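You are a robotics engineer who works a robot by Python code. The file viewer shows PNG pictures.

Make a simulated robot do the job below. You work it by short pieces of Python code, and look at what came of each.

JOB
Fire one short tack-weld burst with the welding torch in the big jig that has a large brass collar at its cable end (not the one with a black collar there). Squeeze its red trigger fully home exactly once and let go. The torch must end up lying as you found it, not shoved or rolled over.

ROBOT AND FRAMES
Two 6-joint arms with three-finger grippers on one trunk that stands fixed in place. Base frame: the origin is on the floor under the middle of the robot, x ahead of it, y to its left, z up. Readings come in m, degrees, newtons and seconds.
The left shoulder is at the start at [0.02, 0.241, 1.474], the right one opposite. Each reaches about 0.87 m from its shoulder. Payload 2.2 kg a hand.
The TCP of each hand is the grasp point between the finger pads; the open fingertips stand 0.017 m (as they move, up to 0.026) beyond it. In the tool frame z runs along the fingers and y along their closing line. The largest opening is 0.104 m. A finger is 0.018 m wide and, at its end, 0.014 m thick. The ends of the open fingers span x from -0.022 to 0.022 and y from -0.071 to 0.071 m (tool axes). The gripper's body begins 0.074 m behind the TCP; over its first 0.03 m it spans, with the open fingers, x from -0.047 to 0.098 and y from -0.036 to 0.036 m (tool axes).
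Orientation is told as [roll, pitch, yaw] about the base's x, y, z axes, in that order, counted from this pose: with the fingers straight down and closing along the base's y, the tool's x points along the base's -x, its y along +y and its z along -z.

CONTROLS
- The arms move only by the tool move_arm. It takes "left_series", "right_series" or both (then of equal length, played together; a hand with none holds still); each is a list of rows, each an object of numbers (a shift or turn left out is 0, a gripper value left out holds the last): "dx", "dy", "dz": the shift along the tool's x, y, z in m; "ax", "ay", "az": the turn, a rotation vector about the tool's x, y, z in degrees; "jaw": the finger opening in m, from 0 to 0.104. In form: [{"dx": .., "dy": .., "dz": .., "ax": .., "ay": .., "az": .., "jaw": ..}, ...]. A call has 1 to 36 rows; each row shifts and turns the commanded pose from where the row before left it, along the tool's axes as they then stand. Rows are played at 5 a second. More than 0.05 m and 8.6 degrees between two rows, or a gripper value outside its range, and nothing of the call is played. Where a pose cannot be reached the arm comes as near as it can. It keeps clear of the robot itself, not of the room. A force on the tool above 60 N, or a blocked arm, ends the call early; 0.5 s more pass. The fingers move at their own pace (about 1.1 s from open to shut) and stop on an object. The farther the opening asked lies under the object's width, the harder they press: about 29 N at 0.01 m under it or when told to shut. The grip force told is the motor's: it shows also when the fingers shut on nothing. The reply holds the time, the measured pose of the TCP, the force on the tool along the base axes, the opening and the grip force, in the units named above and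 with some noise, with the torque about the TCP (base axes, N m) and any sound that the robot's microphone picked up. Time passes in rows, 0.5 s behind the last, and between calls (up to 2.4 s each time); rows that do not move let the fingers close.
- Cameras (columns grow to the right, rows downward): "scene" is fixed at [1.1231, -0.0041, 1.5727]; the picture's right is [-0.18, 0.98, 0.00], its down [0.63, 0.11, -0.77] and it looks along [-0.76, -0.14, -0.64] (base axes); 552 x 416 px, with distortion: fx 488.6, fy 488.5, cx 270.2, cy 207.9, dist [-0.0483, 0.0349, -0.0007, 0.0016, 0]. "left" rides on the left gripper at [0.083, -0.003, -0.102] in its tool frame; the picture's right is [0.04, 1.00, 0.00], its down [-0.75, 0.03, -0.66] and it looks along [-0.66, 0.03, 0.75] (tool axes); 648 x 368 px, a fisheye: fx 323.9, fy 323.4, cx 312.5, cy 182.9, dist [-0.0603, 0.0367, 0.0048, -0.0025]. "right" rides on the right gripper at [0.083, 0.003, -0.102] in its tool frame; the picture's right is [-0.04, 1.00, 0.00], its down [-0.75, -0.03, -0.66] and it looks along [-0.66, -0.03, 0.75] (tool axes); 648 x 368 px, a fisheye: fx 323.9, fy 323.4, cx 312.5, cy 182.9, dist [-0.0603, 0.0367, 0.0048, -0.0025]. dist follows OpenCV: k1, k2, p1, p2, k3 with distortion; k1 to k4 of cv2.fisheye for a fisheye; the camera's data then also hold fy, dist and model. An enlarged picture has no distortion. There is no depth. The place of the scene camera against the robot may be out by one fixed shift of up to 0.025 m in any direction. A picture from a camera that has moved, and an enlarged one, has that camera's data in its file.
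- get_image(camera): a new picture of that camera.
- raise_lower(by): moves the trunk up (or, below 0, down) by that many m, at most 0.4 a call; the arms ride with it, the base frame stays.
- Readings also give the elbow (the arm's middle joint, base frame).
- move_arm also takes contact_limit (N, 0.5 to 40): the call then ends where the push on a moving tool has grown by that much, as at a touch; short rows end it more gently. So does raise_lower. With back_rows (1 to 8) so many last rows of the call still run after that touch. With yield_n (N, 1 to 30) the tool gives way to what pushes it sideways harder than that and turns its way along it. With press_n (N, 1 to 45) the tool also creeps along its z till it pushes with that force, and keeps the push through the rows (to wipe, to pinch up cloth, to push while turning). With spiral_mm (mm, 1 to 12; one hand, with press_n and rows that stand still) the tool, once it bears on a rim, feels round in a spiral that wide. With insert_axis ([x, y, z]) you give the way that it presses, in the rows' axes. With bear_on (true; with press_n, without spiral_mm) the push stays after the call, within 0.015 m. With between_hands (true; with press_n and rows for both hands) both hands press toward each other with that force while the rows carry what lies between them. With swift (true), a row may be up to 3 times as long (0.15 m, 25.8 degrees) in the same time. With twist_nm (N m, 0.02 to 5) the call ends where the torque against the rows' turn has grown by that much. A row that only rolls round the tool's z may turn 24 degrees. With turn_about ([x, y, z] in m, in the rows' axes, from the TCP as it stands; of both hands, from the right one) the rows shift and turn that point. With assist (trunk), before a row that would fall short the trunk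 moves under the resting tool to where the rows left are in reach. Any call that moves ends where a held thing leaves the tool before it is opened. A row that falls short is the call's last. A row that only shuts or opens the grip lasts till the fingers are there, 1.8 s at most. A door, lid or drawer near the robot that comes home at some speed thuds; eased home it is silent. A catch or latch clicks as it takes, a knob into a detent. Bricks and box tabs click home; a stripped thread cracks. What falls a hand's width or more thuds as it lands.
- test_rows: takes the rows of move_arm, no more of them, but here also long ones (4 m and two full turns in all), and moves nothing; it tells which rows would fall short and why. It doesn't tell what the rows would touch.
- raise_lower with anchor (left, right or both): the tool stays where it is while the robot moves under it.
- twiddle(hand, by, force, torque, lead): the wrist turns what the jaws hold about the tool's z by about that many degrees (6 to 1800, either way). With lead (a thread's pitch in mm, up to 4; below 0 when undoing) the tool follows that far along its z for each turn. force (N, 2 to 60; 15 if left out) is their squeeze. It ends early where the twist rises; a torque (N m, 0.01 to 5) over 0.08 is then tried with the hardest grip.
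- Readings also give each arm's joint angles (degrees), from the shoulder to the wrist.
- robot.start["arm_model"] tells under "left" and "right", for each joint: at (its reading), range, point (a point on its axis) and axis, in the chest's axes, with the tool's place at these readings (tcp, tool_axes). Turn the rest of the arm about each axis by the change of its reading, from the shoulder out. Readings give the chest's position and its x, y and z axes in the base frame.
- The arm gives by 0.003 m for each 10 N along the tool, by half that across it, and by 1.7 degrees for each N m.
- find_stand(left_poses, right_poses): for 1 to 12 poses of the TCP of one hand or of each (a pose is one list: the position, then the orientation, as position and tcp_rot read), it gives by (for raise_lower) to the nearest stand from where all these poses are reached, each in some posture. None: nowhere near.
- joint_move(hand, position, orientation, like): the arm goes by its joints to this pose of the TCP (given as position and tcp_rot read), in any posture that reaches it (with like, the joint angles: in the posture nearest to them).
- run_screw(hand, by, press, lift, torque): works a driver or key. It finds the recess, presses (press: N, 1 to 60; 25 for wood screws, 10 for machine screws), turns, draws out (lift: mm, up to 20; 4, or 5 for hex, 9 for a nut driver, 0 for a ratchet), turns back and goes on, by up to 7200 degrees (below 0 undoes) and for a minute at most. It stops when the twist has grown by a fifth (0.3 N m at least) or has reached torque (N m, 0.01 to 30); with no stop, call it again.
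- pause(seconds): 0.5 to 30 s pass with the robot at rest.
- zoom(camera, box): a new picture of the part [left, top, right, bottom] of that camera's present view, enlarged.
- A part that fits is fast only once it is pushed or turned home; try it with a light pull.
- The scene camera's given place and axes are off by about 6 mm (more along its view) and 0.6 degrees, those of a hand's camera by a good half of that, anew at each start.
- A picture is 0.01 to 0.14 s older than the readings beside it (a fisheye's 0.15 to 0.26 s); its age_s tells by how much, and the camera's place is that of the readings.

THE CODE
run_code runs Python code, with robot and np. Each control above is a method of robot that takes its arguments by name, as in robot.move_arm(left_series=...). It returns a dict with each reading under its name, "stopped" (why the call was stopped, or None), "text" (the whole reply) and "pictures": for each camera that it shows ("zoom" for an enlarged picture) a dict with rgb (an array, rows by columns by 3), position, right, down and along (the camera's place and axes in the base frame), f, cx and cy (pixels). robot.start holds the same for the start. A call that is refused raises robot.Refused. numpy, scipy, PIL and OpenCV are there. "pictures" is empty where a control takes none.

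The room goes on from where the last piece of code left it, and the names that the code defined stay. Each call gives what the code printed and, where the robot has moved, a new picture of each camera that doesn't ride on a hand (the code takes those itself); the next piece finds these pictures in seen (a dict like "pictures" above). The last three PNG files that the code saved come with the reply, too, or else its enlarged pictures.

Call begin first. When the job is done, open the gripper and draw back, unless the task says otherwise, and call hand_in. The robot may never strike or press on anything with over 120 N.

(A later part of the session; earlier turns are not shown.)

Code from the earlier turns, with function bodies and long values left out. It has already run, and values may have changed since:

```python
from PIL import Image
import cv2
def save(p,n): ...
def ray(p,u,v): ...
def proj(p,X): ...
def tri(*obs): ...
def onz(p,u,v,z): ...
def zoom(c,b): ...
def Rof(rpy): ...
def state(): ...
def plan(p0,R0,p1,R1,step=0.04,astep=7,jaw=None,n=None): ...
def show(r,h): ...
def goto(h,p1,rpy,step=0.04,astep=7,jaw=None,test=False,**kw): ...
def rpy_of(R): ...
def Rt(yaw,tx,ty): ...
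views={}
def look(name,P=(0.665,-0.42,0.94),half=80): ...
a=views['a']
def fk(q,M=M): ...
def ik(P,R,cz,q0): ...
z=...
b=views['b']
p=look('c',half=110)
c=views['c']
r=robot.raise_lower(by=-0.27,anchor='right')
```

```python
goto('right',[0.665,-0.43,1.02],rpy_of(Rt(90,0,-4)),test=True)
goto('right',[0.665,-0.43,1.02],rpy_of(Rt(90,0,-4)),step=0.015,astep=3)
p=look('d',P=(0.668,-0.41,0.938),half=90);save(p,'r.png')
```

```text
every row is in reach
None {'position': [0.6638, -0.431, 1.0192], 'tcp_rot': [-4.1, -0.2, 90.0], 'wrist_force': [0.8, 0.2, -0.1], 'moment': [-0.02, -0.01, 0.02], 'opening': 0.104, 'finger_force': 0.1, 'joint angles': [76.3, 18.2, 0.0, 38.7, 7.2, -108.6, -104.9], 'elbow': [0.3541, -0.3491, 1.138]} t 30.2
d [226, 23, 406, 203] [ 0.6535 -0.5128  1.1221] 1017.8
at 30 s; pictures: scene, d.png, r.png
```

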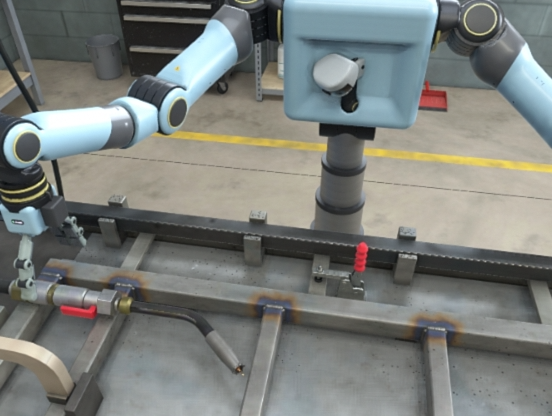

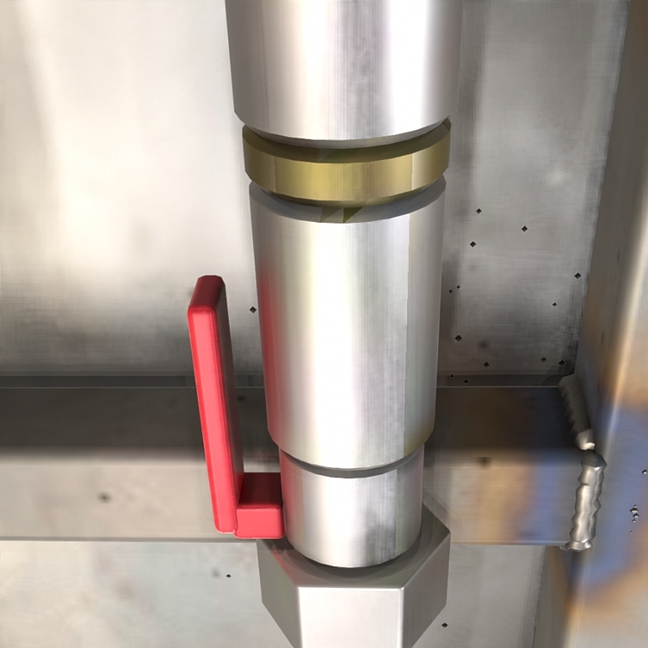

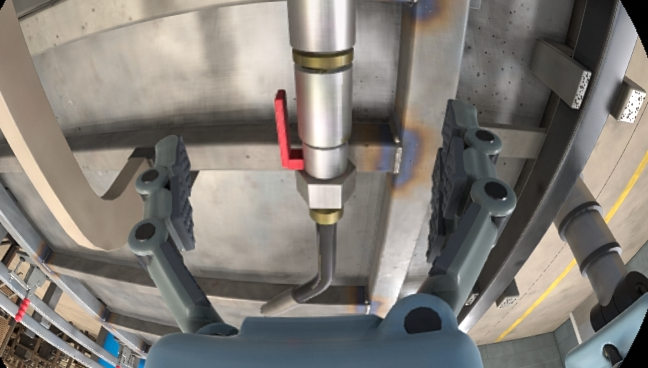

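```python
goto('right',[0.665,-0.485,1.02],rpy_of(Rt(90,0,-8)),test=True)
goto('right',[0.665,-0.485,1.02],rpy_of(Rt(90,0,-8)),step=0.015,astep=3)
p=look('e',P=(0.668,-0.41,0.938),half=80)
goto('right',[0.665,-0.40,1.005],rpy_of(Rt(90,0,-3)),step=0.015,astep=3)
p=look('f',P=(0.668,-0.41,0.938),half=100);save(p,'r.png')
```

```text
every row is in reach
None {'position': [0.6648, -0.4844, 1.0228], 'tcp_rot': [-7.8, 0.1, 90.1], 'wrist_force': [-0.3, 0.6, 0.4], 'moment': [-0.07, -0.01, -0.02], 'opening': 0.104, 'finger_force': 0.0, 'joint angles': [77.5, 23.0, 0.0, 35.5, 9.1, -103.3, -109.3], 'elbow': [0.3472, -0.3743, 1.1479]} t 32.6
e [248, 99, 408, 259] [ 0.6483 -0.5667  1.1228] 1233.4
None {'position': [0.6663, -0.3995, 1.0039], 'tcp_rot': [-2.8, 0.3, 90.1], 'wrist_force': [0.5, 0.3, 0.3], 'moment': [-0.01, -0.01, 0.01], 'opening': 0.104, 'finger_force': 0.0, 'joint angles': [74.2, 15.1, 0.0, 40.7, 5.6, -109.2, -102.2], 'elbow': [0.357, -0.3282, 1.1227]} t 34.8
f [215, 0, 415, 181] [ 0.6583 -0.4811  1.1075] 877.4
at 35 s; pictures: scene, e.png, f.png, r.png
```

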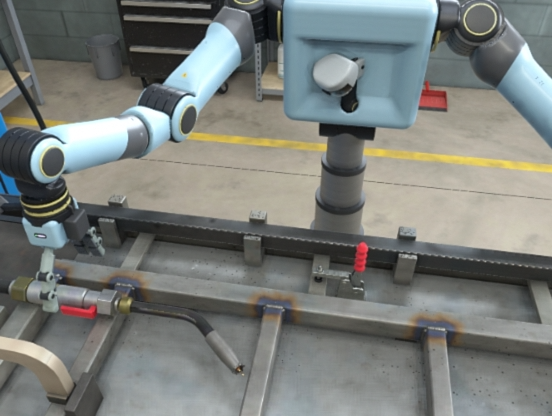

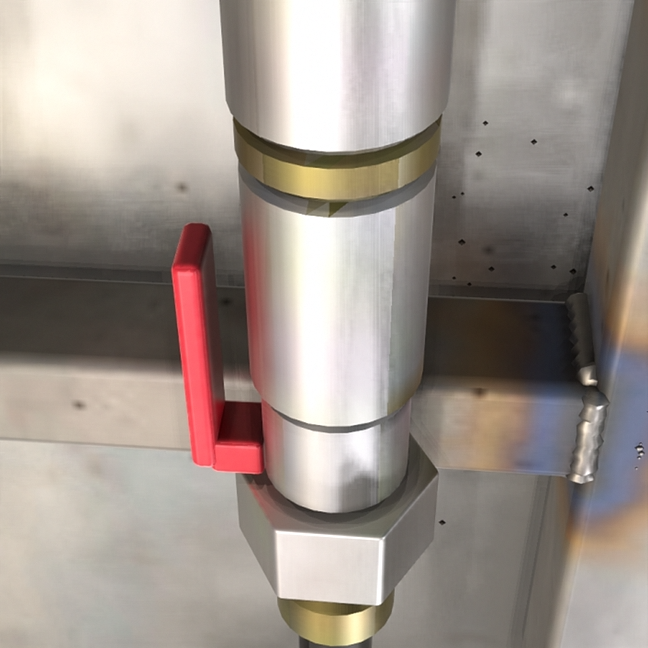

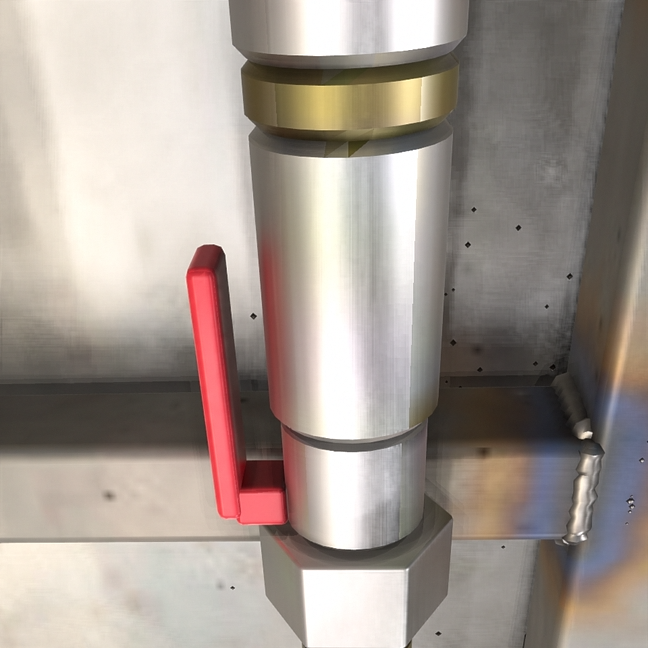

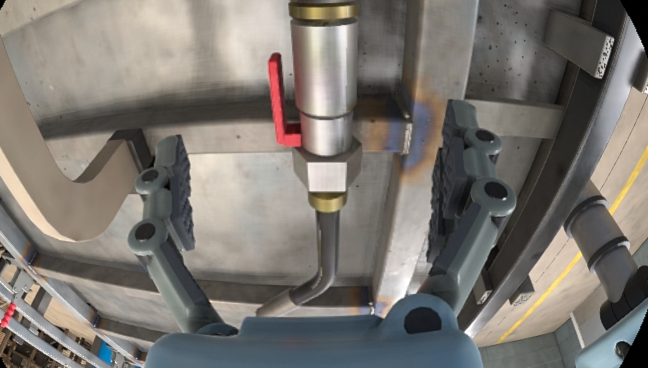

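```python
d,e,f=views['d'],views['e'],views['f']
print('free top outer',tri((d,188,309),(e,172,267),(f,187,271)))
print('free top inner',tri((d,215,308),(e,201,267),(f,215,270)))
print('free bot inner',tri((d,223,278),(e,210,226),(f,222,247)))
print('piv top outer',tri((d,216,531),(e,195,464),(f,219,517)))
print('block top corner',tri((d,283,537),(e,263,472),(f,287,524)))
print('hex tl',tri((d,297,587),(e,276,531),(f,302,570)))
print('hex tr',tri((d,404,589),(e,385,538),(f,408,570)))
print('spatter',tri((d,525,229),(e,534,142),(f,518,228)))
print('tube spot',tri((d,104,497),(e,79,405),(f,109,495)))
# handle silhouettes
for v,pts in ((d,[(251,200),(269,432),(444,200),(435,425)]),(e,[(240,180),(253,385),(435,180),(423,380)]),(f,[(250,150),(271,410),(452,150),(438,400)])):
    print([onz(v,*q,0.935) for q in pts])
print('tan corner',tri((views['d_full'],100,248),(views['f_full'],75,240)))
```

```text
free top outer (array([ 0.6947, -0.423 ,  0.9392]), [0.0016, 0.0017, 0.0014])
free top inner (array([ 0.6893, -0.4229,  0.9386]), [0.0015, 0.0015, 0.0013])
free bot inner (array([ 0.6898, -0.4228,  0.925 ]), [0.0016, 0.0016, 0.0013])
piv top outer (array([ 0.6954, -0.3643,  0.9354]), [0.0015, 0.0014, 0.0013])
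block top corner (array([ 0.6799, -0.3612,  0.9335]), [0.0015, 0.0018, 0.0015])
hex tl (array([ 0.6754, -0.3585,  0.9481]), [0.0015, 0.0016, 0.0014])
hex tr (array([ 0.6512, -0.3589,  0.9484]), [0.0018, 0.0021, 0.0014])
spatter (array([ 0.6218, -0.4068,  0.8629]), [0.0017, 0.0026, 0.0016])
tube spot (array([ 0.7312, -0.3523,  0.9067]), [0.0015, 0.0015, 0.0015])
[array([ 0.6808, -0.4411,  0.935 ]), array([ 0.6808, -0.3901,  0.935 ]), array([ 0.6452, -0.4407,  0.935 ]), array([ 0.6448, -0.3922,  0.935 ])]
[array([ 0.6828, -0.4416,  0.935 ]), array([ 0.6825, -0.3903,  0.935 ]), array([ 0.6474, -0.4435,  0.935 ]), array([ 0.6471, -0.3949,  0.935 ])]
[array([ 0.6803, -0.4433,  0.935 ]), array([ 0.6801, -0.3927,  0.935 ]), array([ 0.6445, -0.4424,  0.935 ]), array([ 0.6444, -0.3947,  0.935 ])]
tan corner (array([ 0.8498, -0.3307,  1.0032]), [0.0015, 0.0015])
at 35 s; pictures: none, as the robot has not moved
```

```python
s0=state()
r=robot.move_arm(right_series=[{'jaw':0.05}]);show(r,'right');print(s0['time'],list(r['pictures'].keys()));print(r['text'])
p=robot.get_image(camera='right')['pictures']['right'];views['g_full']=p
g=zoom('right',[205,70,425,290]);views['g']=g;save(g,'g.png')
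s=state();P=np.array(s['right_position']);Rr=Rof(s['right_tcp_rot'])
for yy in (-0.025,0,0.025):
    print(yy,[proj(g,P+Rr@np.array([xx,yy,zz]))[0].round(0).tolist() for xx,zz in ((0,0),(0.009,0.022),(0.009,0),(0.022,0.022),(0.022,0))])
save(p,'r.png')
```

```text
None {'position': [0.6664, -0.3996, 1.0037], 'tcp_rot': [-2.9, 0.1, 90.1], 'wrist_force': [-0.2, 1.3, 0.5], 'mean force': [-0.2, -0.08, -0.12], 'moment': [0.03, 0.02, -0.02], 'opening': 0.0494, 'finger_force': 1.1, 'joint angles': [74.3, 15.1, 0.0, 40.5, 5.7, -109.2, -102.3], 'elbow': [0.3563, -0.3333, 1.1236]} t 36.0
35.3 []
time: 36.0
left_position: [0.5506, 0.3996, 1.2298]
left_tcp_rot: [-0.6, -74.8, 10.8]
left_wrist_force: [-0.2, 0.1, -0.5]
left_mean force: [0.07, 0.25, 0.15]
left_moment: [0.03, 0.01, 0.0]
left_opening: 0.104
left_finger_force: 0.0
left_joint angles: [40.0, 44.8, 0.0, 127.8, 25.3, -86.2, 29.7]
left_elbow: [0.2034, 0.4824, 1.0307]
right_position: [0.6664, -0.3996, 1.0037]
right_tcp_rot: [-2.9, 0.1, 90.1]
right_wrist_force: [-0.2, 1.3, 0.5]
right_mean force: [-0.2, -0.08, -0.12]
right_moment: [0.03, 0.02, -0.02]
right_opening: 0.0494
right_finger_force: 1.1
right_joint angles: [74.3, 15.1, 0.0, 40.5, 5.7, -109.2, -102.3]
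right_elbow: [0.3563, -0.3333, 1.1236]
right joints allow a turn about the tool's z of: [270.0, -70.0]
trunk travel left (down, up): [-0.396, 0.346]
chest position: [0.0158, 0.0004, 1.2059]
chest axes: [[0.9984, 0.0, -0.0573], [0.0, 1.0, 0.0], [0.0573, 0.0, 0.9984]]
-0.025 [[156.0, 297.0], [166.0, 172.0], [146.0, 249.0], [153.0, 99.0], [130.0, 171.0]]
0 [[319.0, 292.0], [316.0, 167.0], [317.0, 244.0], [313.0, 93.0], [313.0, 165.0]]
0.025 [[483.0, 287.0], [468.0, 161.0], [489.0, 238.0], [475.0, 87.0], [498.0, 159.0]]
at 37 s; pictures: scene, g.png, r.png
```

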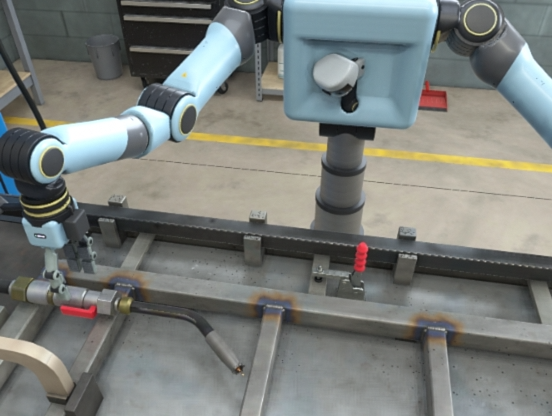

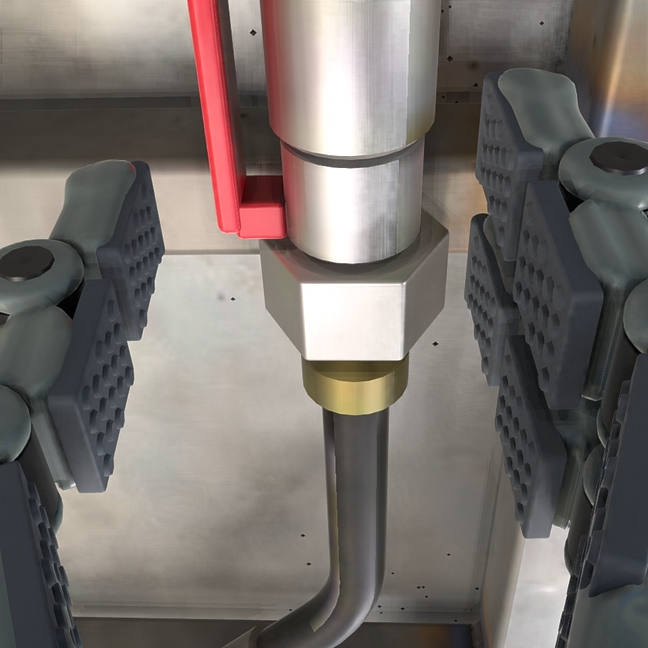

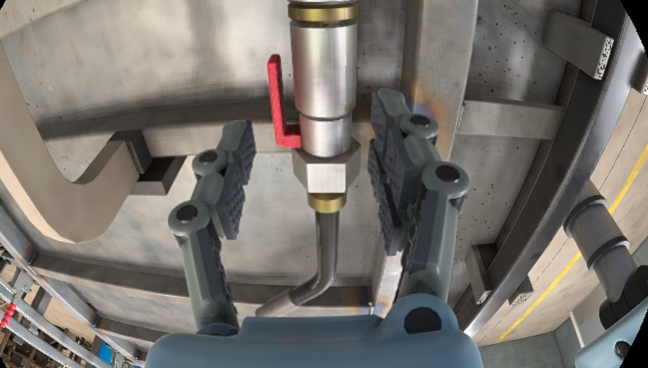

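```python
def intool(v,u,w,x,P=P,Rr=Rr):
    o,dd=ray(v,u,w);o=Rr.T@(o-P);dd=Rr.T@dd
    return (o+dd*(x-o[0])/dd[0]).round(4)
for n,uv,x in [('L tip near',(148,164),.009),('L tip far',(164,250),-.009),('L base near',(128,268),.009),('L base far',(141,338),-.009),
  ('L mid tip near',(112,282),.009),('L mid tip far',(134,378),-.009),('L mid base near',(76,425),.009),('L mid base far',(105,490),-.009),
  ('R1 tip near',(485,76),.022),('R1 tip far',(476,175),.004),('R1 base near',(517,155),.022),('R1 base far',(502,258),.004),
  ('R1 mid tip near',(530,183),.022),('R1 mid tip far',(514,295),.004),('R1 mid base near',(575,290),.022),('R1 mid base far',(548,405),.004),
  ('R2 tip near',(473,217),-.004),('R2 tip far',(465,300),-.022),('R2 base far',(487,383),-.022),('R2 mid base far',(525,535),-.022)]:
    print(n,intool(g,*uv,x))
g2=zoom('right',[160,110,290,240]);save(g2,'g2.png')
g3=zoom('right',[350,80,490,260]);save(g3,'g3.png')
zs2=zoom('scene',[0,220,140,330]);save(zs2,'zs2.png')
```

```text
L tip near [ 0.009  -0.0284  0.0249]
L tip far [-0.009  -0.0285  0.0253]
L base near [ 0.009  -0.0269 -0.0045]
L base far [-0.009 -0.029  0.001]
L mid tip near [ 0.009  -0.0287 -0.0077]
L mid tip far [-0.009  -0.0287 -0.0083]
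L mid base near [ 0.009  -0.028  -0.0349]
L mid base far [-0.009  -0.0291 -0.03  ]
R1 tip near [0.022  0.0271 0.0258]
R1 tip far [0.004  0.0272 0.026 ]
R1 base near [0.022  0.0278 0.0008]
R1 base far [0.004  0.0277 0.0018]
R1 mid tip near [ 0.022   0.0282 -0.0065]
R1 mid tip far [ 0.004   0.028  -0.0071]
R1 mid base near [ 0.022   0.0289 -0.029 ]
R1 mid base far [ 0.004   0.0284 -0.029 ]
R2 tip near [-0.004   0.0272  0.0252]
R2 tip far [-0.022   0.027   0.0242]
R2 base far [-0.022   0.0278  0.0016]
R2 mid base far [-0.022   0.0286 -0.0295]
at 37 s; pictures: g2.png, g3.png, zs2.png
```

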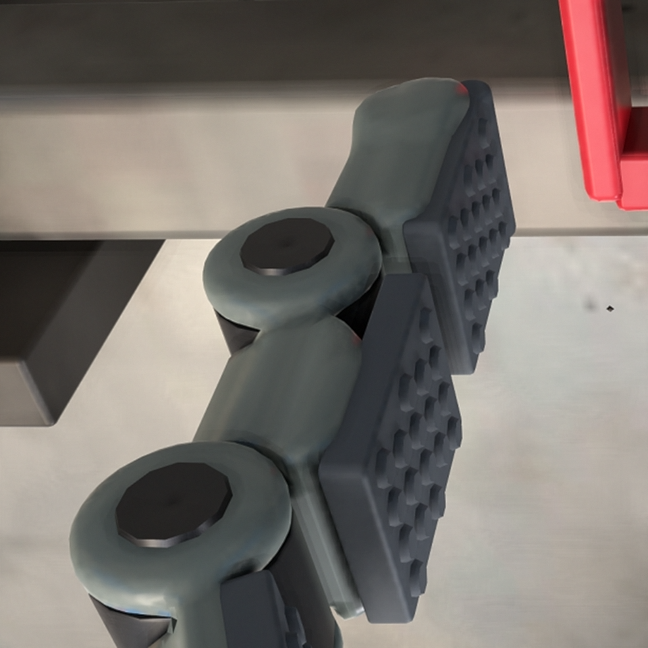

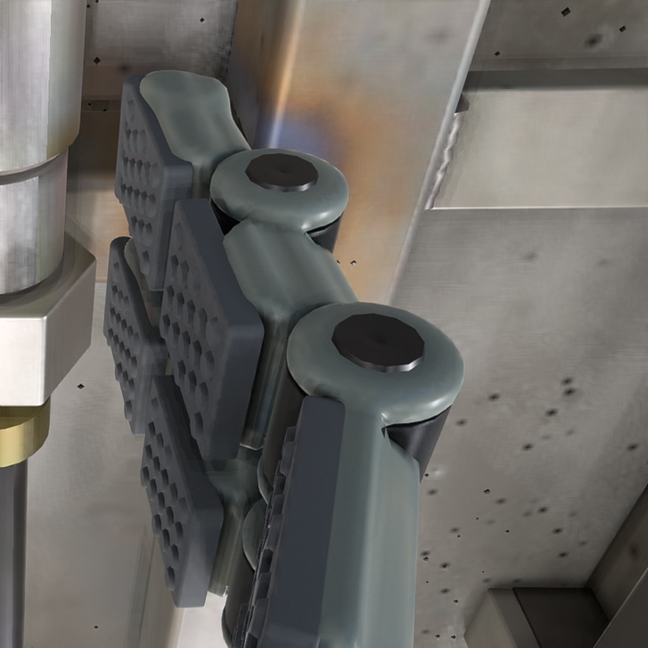

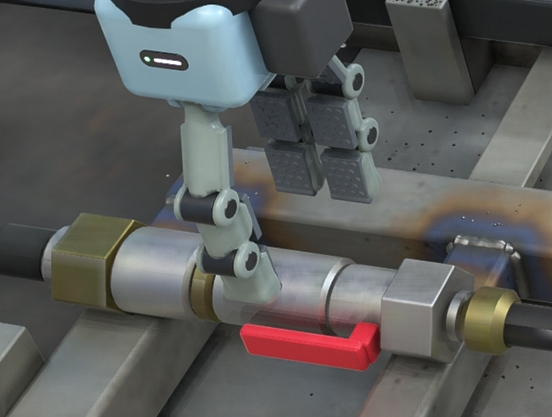

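```python
for ty in (0,-1,-2):
    goto('right',[0.670,-0.418,0.942],rpy_of(Rt(90,0,ty)),test=True)
r=robot.move_arm(right_series=[{'jaw':0.072}])
goto('right',[0.670,-0.418,0.978],rpy_of(Rt(90,0,-2)),step=0.01,astep=2,contact_limit=5)
p=look('h',P=(0.668,-0.41,0.935),half=120);save(p,'r.png')
```

```text
every row is in reach
every row is in reach
every row is in reach
None {'position': [0.6694, -0.4168, 0.9763], 'tcp_rot': [-2.0, -0.3, 90.1], 'wrist_force': [0.0, 0.1, 0.3], 'moment': [0.05, 0.0, -0.01], 'opening': 0.0714, 'finger_force': 0.0, 'joint angles': [75.9, 16.4, 0.0, 32.1, 5.8, -103.5, -104.2], 'elbow': [0.3585, -0.336, 1.1349]} t 41.0
h [198, 9, 438, 249] [ 0.6631 -0.4999  1.0799] 727.0
at 41 s; pictures: scene, h.png, r.png
```

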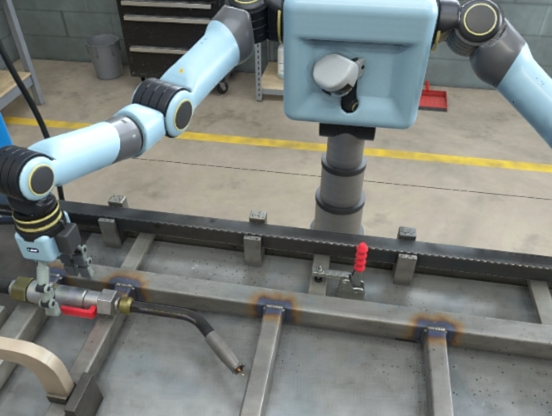

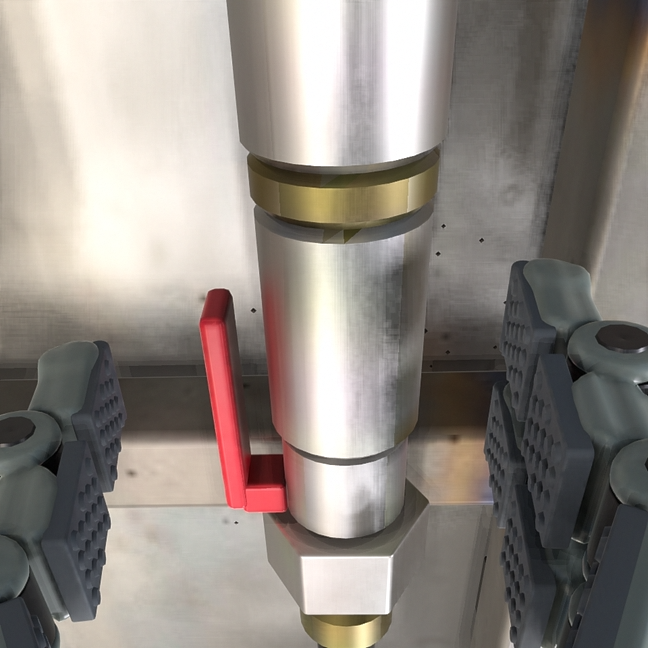

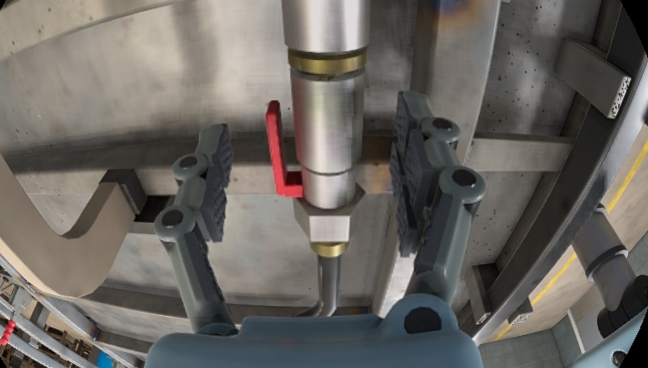

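```python
h=views['h']
print('free top outer',tri((d,188,309),(e,172,267),(f,187,271),(h,200,322)),onz(h,200,322,0.939))
print([onz(h,*q,0.932) for q in [(256,225),(273,425),(433,225),(418,420)]])
goto('right',[0.670,-0.418,0.942],rpy_of(Rt(90,0,-0.5)),step=0.005,astep=1,contact_limit=3)
p=look('i',P=(0.668,-0.41,0.935),half=120);save(p,'r.png')
zs2=zoom('scene',[0,235,140,345]);save(zs2,'zs2.png')
```

```text
free top outer (array([ 0.6945, -0.423 ,  0.9394]), [0.0014, 0.0019, 0.0013, 0.0006]) [ 0.6942 -0.4223  0.939 ]
[array([ 0.6809, -0.4406,  0.932 ]), array([ 0.681 , -0.3888,  0.932 ]), array([ 0.6444, -0.4397,  0.932 ]), array([ 0.6444, -0.3899,  0.932 ])]
None {'position': [0.6698, -0.4191, 0.9437], 'tcp_rot': [-0.3, 0.0, 89.6], 'wrist_force': [1.2, 0.3, 0.5], 'moment': [0.03, 0.01, 0.02], 'opening': 0.0714, 'finger_force': 0.1, 'joint angles': [77.8, 15.9, 0.0, 22.4, 4.3, -97.2, -104.4], 'elbow': [0.359, -0.33, 1.147]} t 43.2
i [195, 52, 435, 292] [ 0.6645 -0.5021  1.0482] 770.6
at 43 s; pictures: scene, i.png, r.png, zs2.png
```

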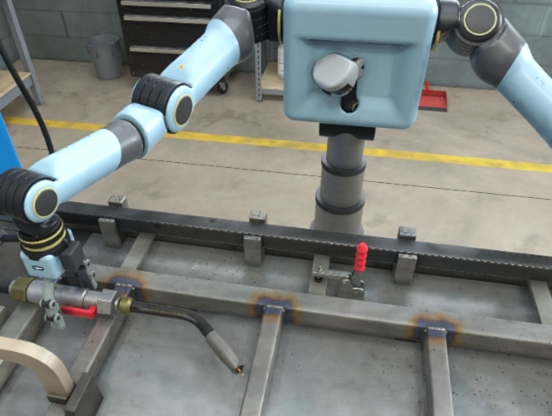

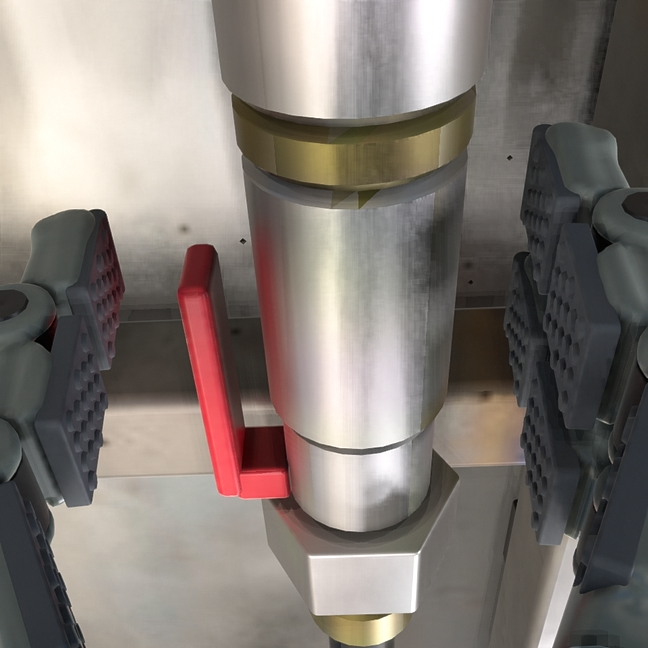

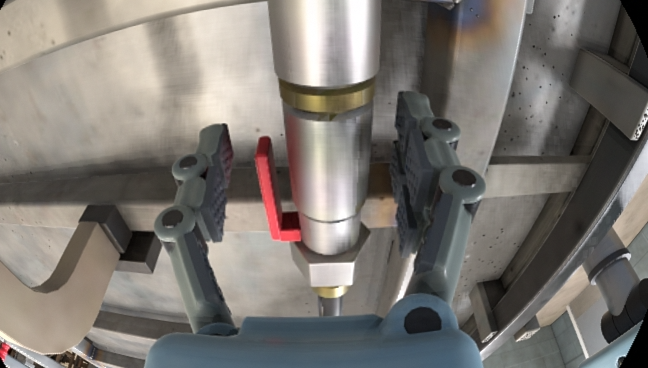

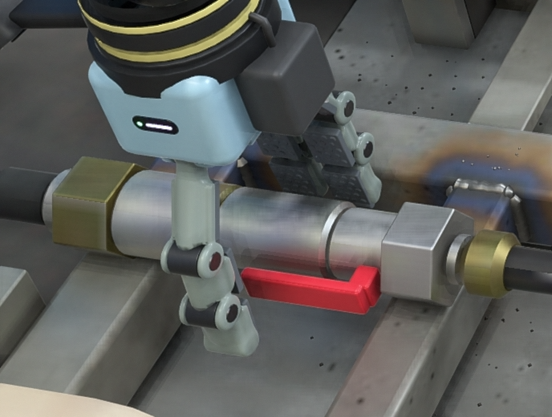

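```python
i_=views['i']
X,res=tri((d,188,309),(e,172,267),(f,187,271),(h,200,322),(i_,178,289));print(X,res)
ss=[state() for _ in range(4)]
P=np.mean([s['right_position'] for s in ss],0);rp=np.mean([s['right_tcp_rot'] for s in ss],0);Rr=Rof(rp);print(P,rp)
def cam_tool(v):
    # camera pose in tool frame (fixed), to drop reading noise
    Rc=np.stack([v['right'],v['down'],v['along']],1);return Rc
Ct=np.array([0.083,0.003,-0.102])
Rct=Rr.T@cam_tool(i_);print(Rct.round(3))
def it(v,u,w,axis,val):
    dd=Rct@np.array([(u-v['cx'])/v['f'],(w-v['cy'])/v['f'],1]) if False else None
    o,dd=ray(v,u,w);o=Rr.T@(o-P);dd=Rr.T@dd
    return (o+dd*(val-o[axis])/dd[axis]).round(4)
print('cam in tool',Rr.T@(i_['position']-P))
print('trig corner tool',Rr.T@(X-P))
zt=(Rr.T@(X-P))[2]
print('free top outer',it(i_,178,289,2,zt),'inner',it(i_,209,289,2,zt),'bot inner',it(i_,216,246,2,zt+.0136))
print('handle',[it(i_,*q,2,zt+.007) for q in [(244,180),(272,400),(466,180),(446,400)]])
print('pads',it(i_,106,212,0,.009),it(i_,125,296,0,-.009),it(i_,532,130,0,.022),it(i_,520,222,0,.004),it(i_,503,330,0,-.022))
# scene check: pixel of trigger free end and finger tip
print(proj(zs2,[X,P+Rr@np.array([0,-0.039-0.014,0.022]),P+Rr@np.array([-0.009,-0.039,0.022])]))
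```

```text
[ 0.6945 -0.4224  0.938 ] [0.0014, 0.0021, 0.0012, 0.0006, 0.0014]
[ 0.6697  -0.41915  0.9436 ] [-0.3  0.  89.6]
[[-0.039 -0.754 -0.656]
 [ 0.999 -0.03  -0.025]
 [-0.001 -0.657  0.754]]
cam in tool [ 0.08298428  0.00407303 -0.10462276]
trig corner tool [ 0.00307679 -0.02479242  0.00572989]
free top outer [ 0.0038 -0.0233  0.0057] inner [ 0.0035 -0.0179  0.0057] bot inner [ 0.0037 -0.0179  0.0193]
handle [array([ 0.0208, -0.0104,  0.0127]), array([-0.0309, -0.0097,  0.0127]), array([0.0193, 0.0269, 0.0127]), array([-0.0324,  0.0272,  0.0127])]
pads [ 0.009  -0.0388  0.0242] [-0.009  -0.0383  0.0217] [0.022  0.0402 0.025 ] [0.004  0.0402 0.0236] [-0.022   0.0399  0.0228]
[[256.8319106  297.51300769]
 [240.06103343 374.94061833]
 [275.96747094 351.55808619]]
at 45 s; pictures: scene
```

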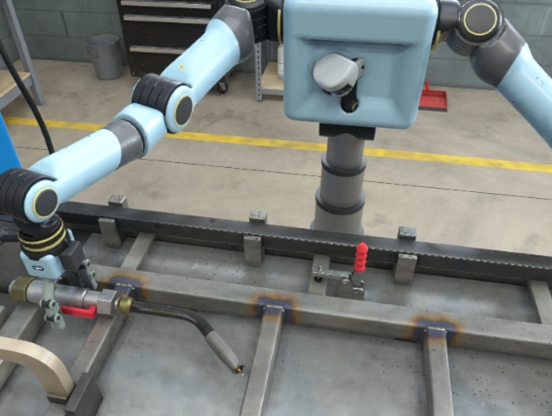

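```python
import time
t0=state()['time']
r1=robot.move_arm(left_series=[{'jaw':0.0,'dx':0.0005}]);print(t0,r1['time'],r1['left_opening'],r1['left_finger_force'])
r1=robot.move_arm(left_series=[{'jaw':0.018}]);print(r1['time'],r1['left_opening'])
t0=state()['time'];w0=time.time()
r1=robot.move_arm(left_series=[{'jaw':0.0,'dx':-0.0005}]);w1=time.time()
zz=robot.zoom(camera='left',box=[195,52,435,292]);w2=time.time()
r2=robot.move_arm(left_series=[{'jaw':0.05}]);w3=time.time()
print(t0,r1['time'],r1['left_opening'],r1['left_finger_force'],zz.get('time'),r2['time'],r2['left_opening'],w1-w0,w2-w1,w3-w2)
r2=robot.move_arm(left_series=[{'jaw':0.104}]);print(r2['time'],r2['left_opening'])
```

```text
45.8 47.5 0.0001 22.6
48.3 0.0179
48.8 49.7 0.0003 23.2 None 50.6 0.0505 0.7427232265472412 2.4116129875183105 0.7049005031585693
51.5 0.1042
at 52 s; pictures: scene, 141_zoom.png
```

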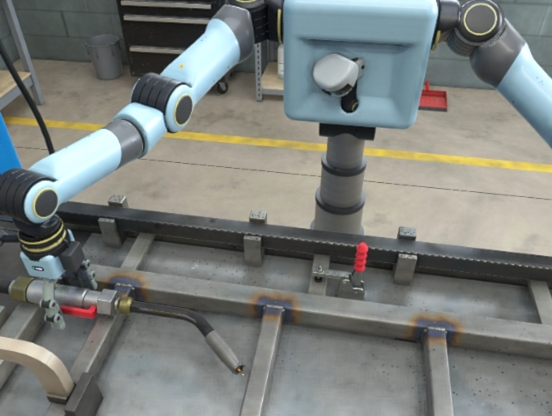

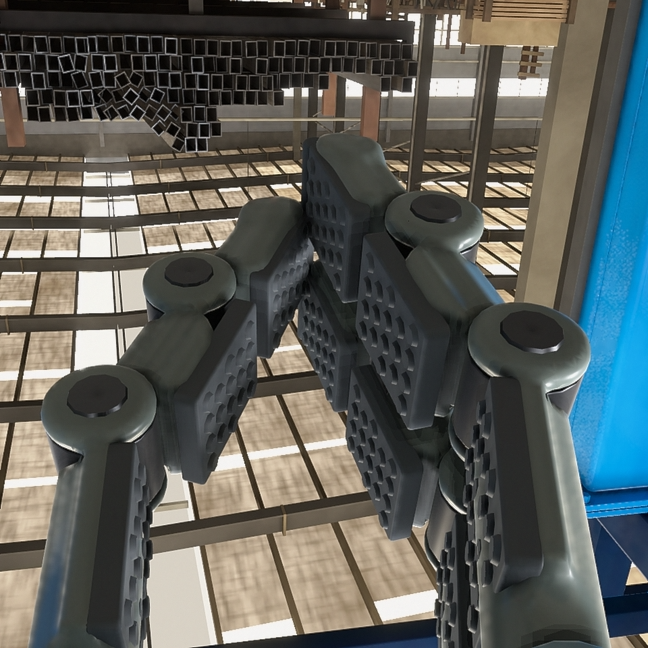

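```python
t0=state()['time']
r1=robot.move_arm(left_series=[{'jaw':0.0,'dx':0.002}]);print(t0,r1['time'],r1['left_opening'])
r1=robot.move_arm(left_series=[{'jaw':0.104}]);print(r1['time'],r1['left_opening'])
r=robot.move_arm(right_series=[{'dy':0.0015,'dx':-0.001}]);show(r,'right')
r=robot.move_arm(right_series=[{'jaw':0.058}]);show(r,'right')
j=zoom('right',[215,70,415,270]);views['j']=j;save(j,'j.png')
```

```text
52.0 53.2 0.0001
54.3 0.104
None {'position': [0.6669, -0.4184, 0.9436], 'tcp_rot': [-0.3, 0.0, 89.6], 'wrist_force': [-0.2, -0.6, 0.0], 'moment': [-0.01, -0.01, -0.03], 'opening': 0.0714, 'finger_force': 0.1, 'joint angles': [76.5, 16.0, 0.0, 24.8, 4.7, -98.3, -104.2], 'elbow': [0.3584, -0.3378, 1.1408]} t 55.1
None {'position': [0.6673, -0.4184, 0.944], 'tcp_rot': [-0.2, 0.0, 89.6], 'wrist_force': [0.1, 0.0, 0.6], 'mean force': [0.33, -0.23, -0.13], 'moment': [-0.01, 0.0, -0.02], 'opening': 0.0576, 'finger_force': 1.0, 'joint angles': [76.9, 15.9, 0.0, 24.1, 4.6, -98.1, -104.2], 'elbow': [0.3593, -0.3352, 1.1423]} t 55.6
at 56 s; pictures: scene, j.png
```

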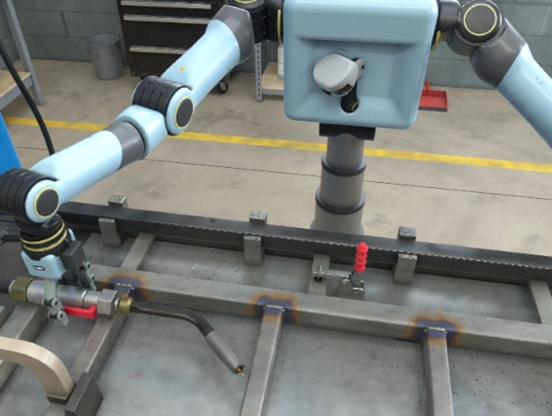

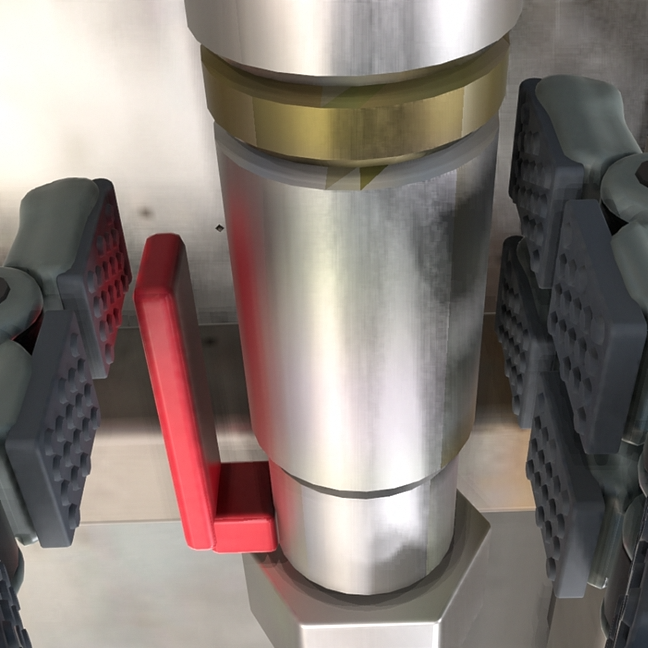

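```python
ss=[state() for _ in range(3)]
P=np.mean([s['right_position'] for s in ss],0);rp=np.mean([s['right_tcp_rot'] for s in ss],0);Rr=Rof(rp);print(P,rp)
print('cam',Rr.T@(j['position']-P))
print('trig',it(j,134,292,2,.0057),it(j,173,292,2,.0057),it(j,183,238,2,.0193))
print('handle',[it(j,*q,2,.0127) for q in [(217,150),(256,440),(498,150),(473,430)]])
print('pads',it(j,112,183,0,.009),it(j,132,285,0,-.009),it(j,520,82,0,.022),it(j,509,195,0,.004),it(j,495,325,0,-.022))
```

```text
[ 0.66736667 -0.41833333  0.94406667] [-0.26666667  0.         89.6       ]
cam [ 0.08289234  0.00291034 -0.10264799]
trig [ 0.0041 -0.0255  0.0057] [ 0.0038 -0.0201  0.0057] [ 0.0039 -0.0201  0.0193]
handle [array([ 0.0217, -0.0125,  0.0127]), array([-0.0329, -0.0118,  0.0127]), array([0.0202, 0.0248, 0.0127]), array([-0.032 ,  0.025 ,  0.0127])]
pads [ 0.009  -0.0312  0.0274] [-0.009  -0.0309  0.0256] [0.022  0.0302 0.0292] [0.004  0.0301 0.0281] [-0.022   0.0301  0.0282]
at 57 s; pictures: scene
```

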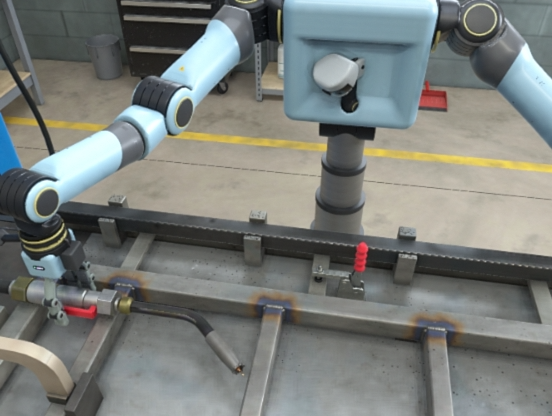

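```python
r0=robot.move_arm(right_series=[{'dy':0.001}])
k=None
try:
    r1=robot.move_arm(right_series=[{'jaw':0.0,'dy':0.002}])
    if r1['right_finger_force']<15 and not r1['stopped']:
        print('late',r1['right_opening'],r1['right_finger_force']); r1=robot.pause(seconds=0.5)
    k=zoom('right',[215,70,415,270])
finally:
    r2=robot.move_arm(right_series=[{'jaw':0.072}])
print(r0['time']);print(r1['text']);print(r2['text'])
save(k,'k.png')
m=zoom('right',[215,70,415,270]);save(m,'m.png')
```

```text
57.6
time: 59.0
left_position: [0.5494, 0.3992, 1.228]
left_tcp_rot: [1.1, -75.1, 9.1]
left_wrist_force: [0.1, 0.7, -0.2]
left_moment: [-0.01, 0.0, 0.04]
left_opening: 0.104
left_finger_force: 0.1
left_joint angles: [39.5, 45.2, 0.0, 128.2, 25.1, -85.8, 29.8]
left_elbow: [0.2028, 0.4846, 1.0276]
right_position: [0.6649, -0.4179, 0.9437]
right_tcp_rot: [-0.5, 0.3, 89.8]
right_wrist_force: [0.3, 0.5, -0.2]
right_moment: [-0.01, -0.02, -0.12]
right_opening: 0.0425
right_finger_force: 28.0
right_joint angles: [74.0, 16.2, 0.0, 29.7, 5.3, -100.6, -104.1]
right_elbow: [0.3584, -0.337, 1.122]
right joints allow a turn about the tool's z of: [270.0, -60.0]
trunk travel left (down, up): [-0.396, 0.346]
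chest position: [0.016, 0.0004, 1.2059]
chest axes: [[0.9983, 0.0001, -0.0575], [-0.0001, 1.0, 0.0], [0.0575, 0.0, 0.9983]]
heard: click
time: 59.8
left_position: [0.5495, 0.399, 1.228]
left_tcp_rot: [1.1, -75.1, 9.1]
left_wrist_force: [0.3, 0.3, 0.8]
left_mean force: [0.2, 0.03, 0.12]
left_moment: [0.02, -0.01, 0.01]
left_opening: 0.104
left_finger_force: 0.1
left_joint angles: [39.5, 45.1, 0.0, 128.2, 25.1, -85.9, 29.7]
left_elbow: [0.2025, 0.4843, 1.0288]
right_position: [0.6641, -0.4175, 0.9448]
right_tcp_rot: [-0.5, 0.3, 89.8]
right_wrist_force: [0.3, 0.4, -0.1]
right_mean force: [0.76, 0.08, -0.25]
right_moment: [-0.02, 0.0, 0.01]
right_opening: 0.0716
right_finger_force: 0.1
right_joint angles: [74.0, 16.2, 0.0, 29.8, 5.3, -100.7, -104.1]
right_elbow: [0.355, -0.3391, 1.1272]
right joints allow a turn about the tool's z of: [270.0, -60.0]
trunk travel left (down, up): [-0.396, 0.346]
chest position: [0.0159, 0.0004, 1.2059]
chest axes: [[0.9984, -0.0001, -0.0573], [0.0001, 1.0, 0.0], [0.0573, 0.0, 0.9984]]
at 60 s; pictures: scene, k.png, m.png
```

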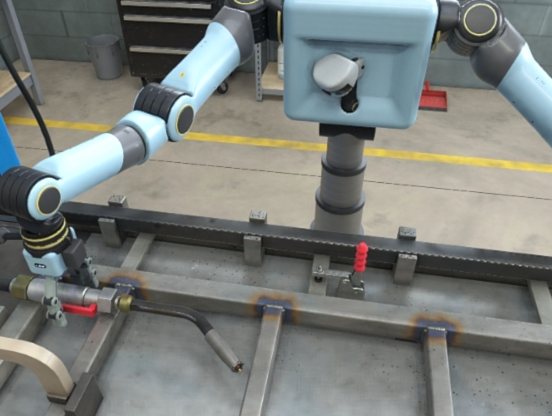

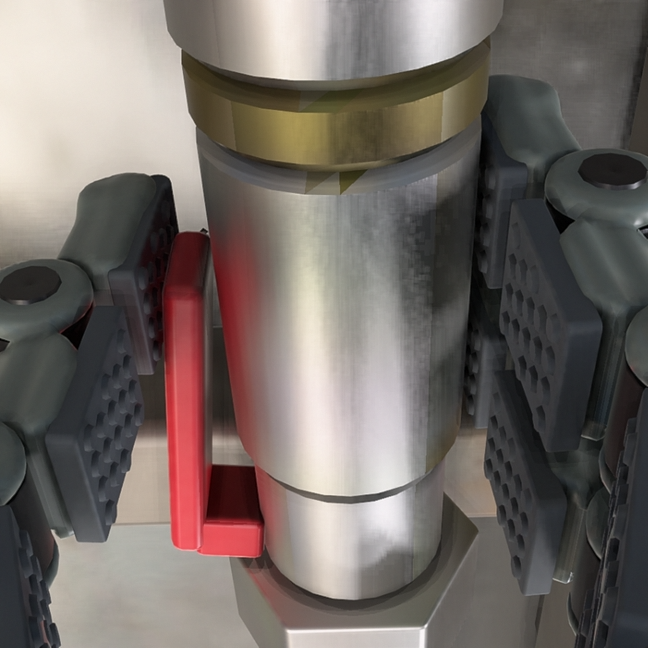

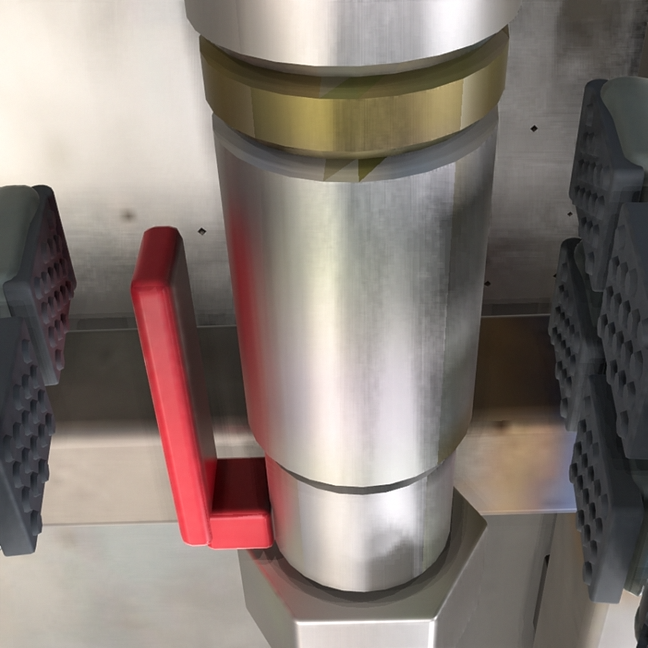

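```python
goto('right',[0.665,-0.418,1.005],rpy_of(Rt(90,0,-3)),step=0.008,astep=1,contact_limit=4)
r=robot.move_arm(right_series=[{'jaw':0.104}])
goto('right',[0.665,-0.40,1.005],rpy_of(Rt(90,0,-3)),step=0.01)
p=look('n',P=(0.668,-0.41,0.938),half=100)
goto('right',[0.65,-0.41,1.07],rpy_of(Rt(90,0,-18)),step=0.015,astep=3)
r=robot.raise_lower(by=0.27,anchor='right');show(r,'right');show(r,'left')
```

```text
None {'position': [0.6628, -0.4192, 1.0045], 'tcp_rot': [-2.8, -0.3, 89.7], 'wrist_force': [-0.2, 0.0, 0.6], 'moment': [-0.03, 0.02, 0.0], 'opening': 0.0716, 'finger_force': 0.0, 'joint angles': [75.3, 17.1, 0.0, 38.1, 6.6, -108.2, -103.8], 'elbow': [0.3557, -0.344, 1.1335]} t 63.3
None {'position': [0.665, -0.3995, 1.0047], 'tcp_rot': [-2.9, -0.2, 90.2], 'wrist_force': [0.3, -0.9, 0.9], 'moment': [0.01, 0.04, 0.02], 'opening': 0.1036, 'finger_force': 0.0, 'joint angles': [74.2, 15.4, 0.0, 40.9, 6.3, -109.6, -102.5], 'elbow': [0.358, -0.3298, 1.124]} t 65.6
n [214, 0, 414, 183] [ 0.6579 -0.4842  1.1082] 877.4
None {'position': [0.6511, -0.4095, 1.0704], 'tcp_rot': [-18.0, 0.4, 90.0], 'wrist_force': [0.6, -0.7, -0.3], 'moment': [0.01, 0.04, -0.02], 'opening': 0.1036, 'finger_force': 0.1, 'joint angles': [65.8, 20.2, 0.0, 68.6, 15.4, -114.1, -98.1], 'elbow': [0.3342, -0.3584, 1.0867]} t 67.8
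None {'position': [0.6514, -0.4104, 1.0695], 'tcp_rot': [-17.9, 0.3, 90.0], 'wrist_force': [0.0, 0.5, 0.6], 'moment': [0.02, 0.01, -0.02], 'opening': 0.1036, 'finger_force': 0.2, 'joint angles': [45.3, 17.2, 0.0, 50.3, 15.3, -79.0, -101.1], 'elbow': [0.2755, -0.3454, 1.2652]} t 72.3
None {'position': [0.5498, 0.3993, 1.4988], 'tcp_rot': [1.1, -75.1, 9.1], 'wrist_force': [-0.1, 0.5, 0.4], 'moment': [0.02, -0.03, 0.01], 'opening': 0.104, 'finger_force': 0.0, 'joint angles': [38.2, 41.0, 0.0, 125.4, 22.8, -86.0, 25.9], 'elbow': [0.2038, 0.467, 1.2876]} t 72.3
at 72 s; pictures: scene, n.png
```

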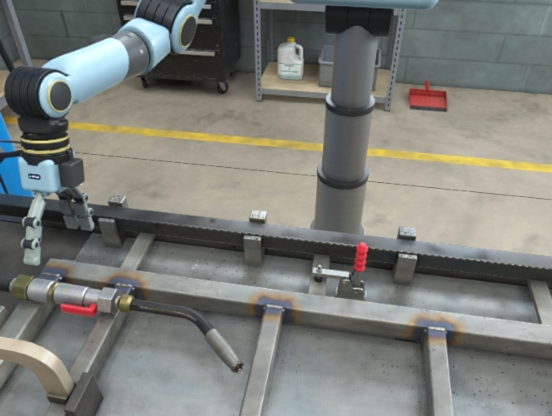

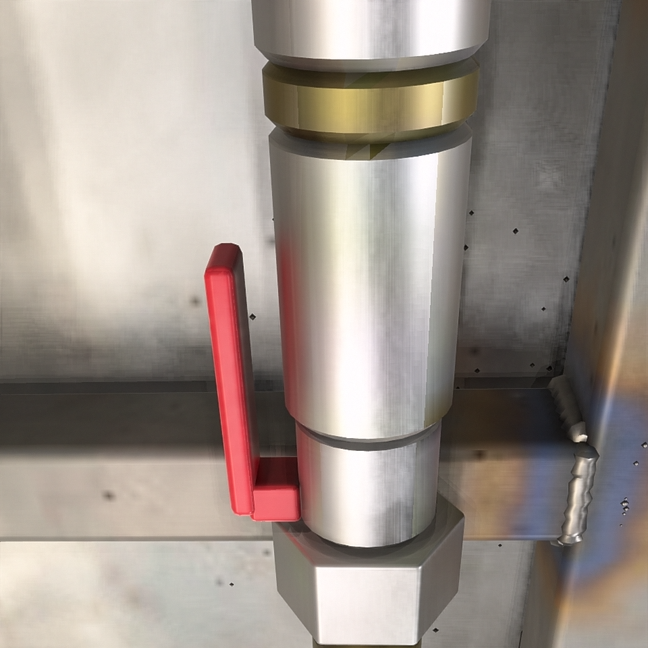

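```python
goto('right',[0.45,-0.43,1.12],rpy_of(Rt(20,0,-12)),test=True)
goto('right',[0.45,-0.43,1.12],rpy_of(Rt(20,0,-12)))
z2=zoom('scene',[0,230,270,416])
Image.fromarray(np.hstack([z['rgb'],z2['rgb']])).save('cmp.png')
g1=cv2.cvtColor(z['rgb'],cv2.COLOR_RGB2GRAY);g2=cv2.cvtColor(z2['rgb'],cv2.COLOR_RGB2GRAY)
for n,(u,v) in dict(collar=(45,147),trigger=(165,190),neck=(260,178),nozzle=(480,298),jig=(516,60)).items():
    T=g1[v-18:v+18,u-18:u+18];S=g2[v-38:v+38,u-38:u+38]
    _,sc,_,l=cv2.minMaxLoc(cv2.matchTemplate(S,T,cv2.TM_CCOEFF_NORMED));du,dv=l[0]-20,l[1]-20
    print(n,du,dv,round(sc,2),onz(z2,u+du,v+dv,0.935)-onz(z,u,v,0.935))
```

```text
every row is in reach
None {'position': [0.4499, -0.4295, 1.1187], 'tcp_rot': [-4.2, -11.5, 20.2], 'wrist_force': [-0.7, 0.2, -0.3], 'moment': [0.03, -0.02, 0.01], 'opening': 0.1036, 'finger_force': 0.1, 'joint angles': [12.1, 40.0, 0.0, 104.7, 40.9, -101.0, -10.2], 'elbow': [0.1049, -0.4653, 1.223]} t 75.9
Traceback (most recent call last):
  File "code29", line 5, in <module>
    Image.fromarray(np.hstack([z['rgb'],z2['rgb']])).save('cmp.png')
                               ~^^^^^^^
TypeError: 'float' object is not subscriptable
at 76 s; pictures: scene, 177_zoom.png
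```

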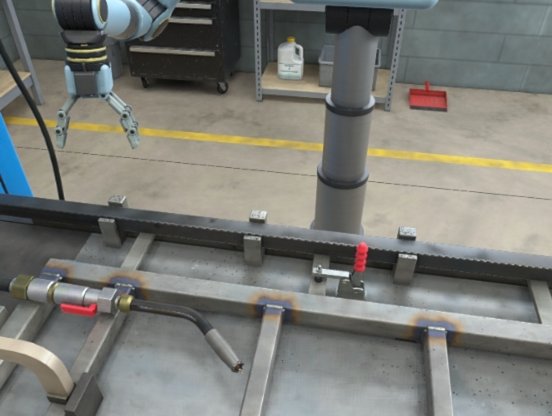

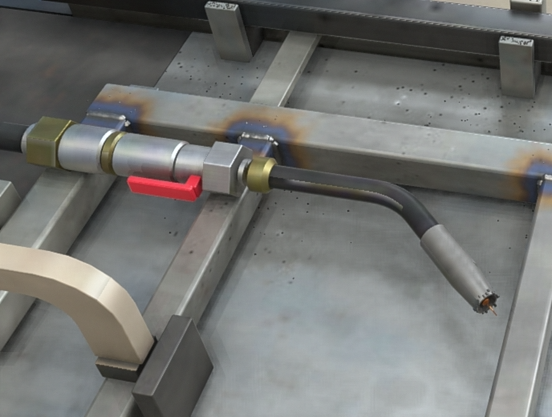

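```python
old=np.array(Image.open('z.png').convert('RGB'))
Image.fromarray(np.hstack([old,z2['rgb']])).save('cmp.png')
g1=cv2.cvtColor(old,cv2.COLOR_RGB2GRAY);g2=cv2.cvtColor(z2['rgb'],cv2.COLOR_RGB2GRAY)
for n,(u,v) in dict(collar=(45,147),trigger=(165,190),neck=(260,178),nozzle=(480,298),jig=(510,60)).items():
    T=g1[v-18:v+18,u-18:u+18];S=g2[v-38:v+38,u-38:u+38]
    _,sc,_,l=cv2.minMaxLoc(cv2.matchTemplate(S,T,cv2.TM_CCOEFF_NORMED));du,dv=l[0]-20,l[1]-20
    print(n,du,dv,round(sc,2),onz(z2,u+du,v+dv,0.935)-onz(z2,u,v,0.935))
```

```text
collar 1 -3 0.97 [-0.0032 -0.0011  0.    ]
trigger 0 -4 0.99 [-0.0038 -0.0019  0.    ]
neck 0 -3 0.94 [-0.0029 -0.0013  0.    ]
nozzle -1 -4 0.97 [-0.0031 -0.0015  0.    ]
jig 0 0 1.0 [0. 0. 0.]
at 76 s; pictures: cmp.png
```

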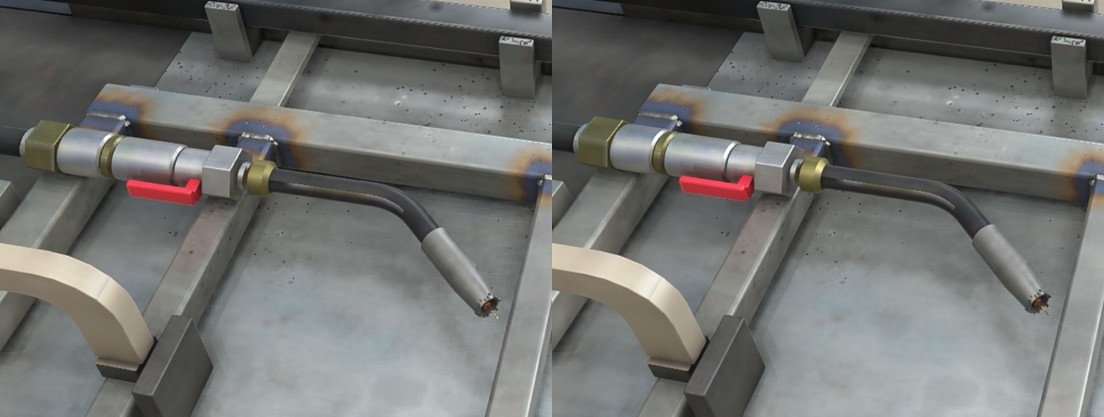

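Request:
hand_in()

```text
Handed in.
```

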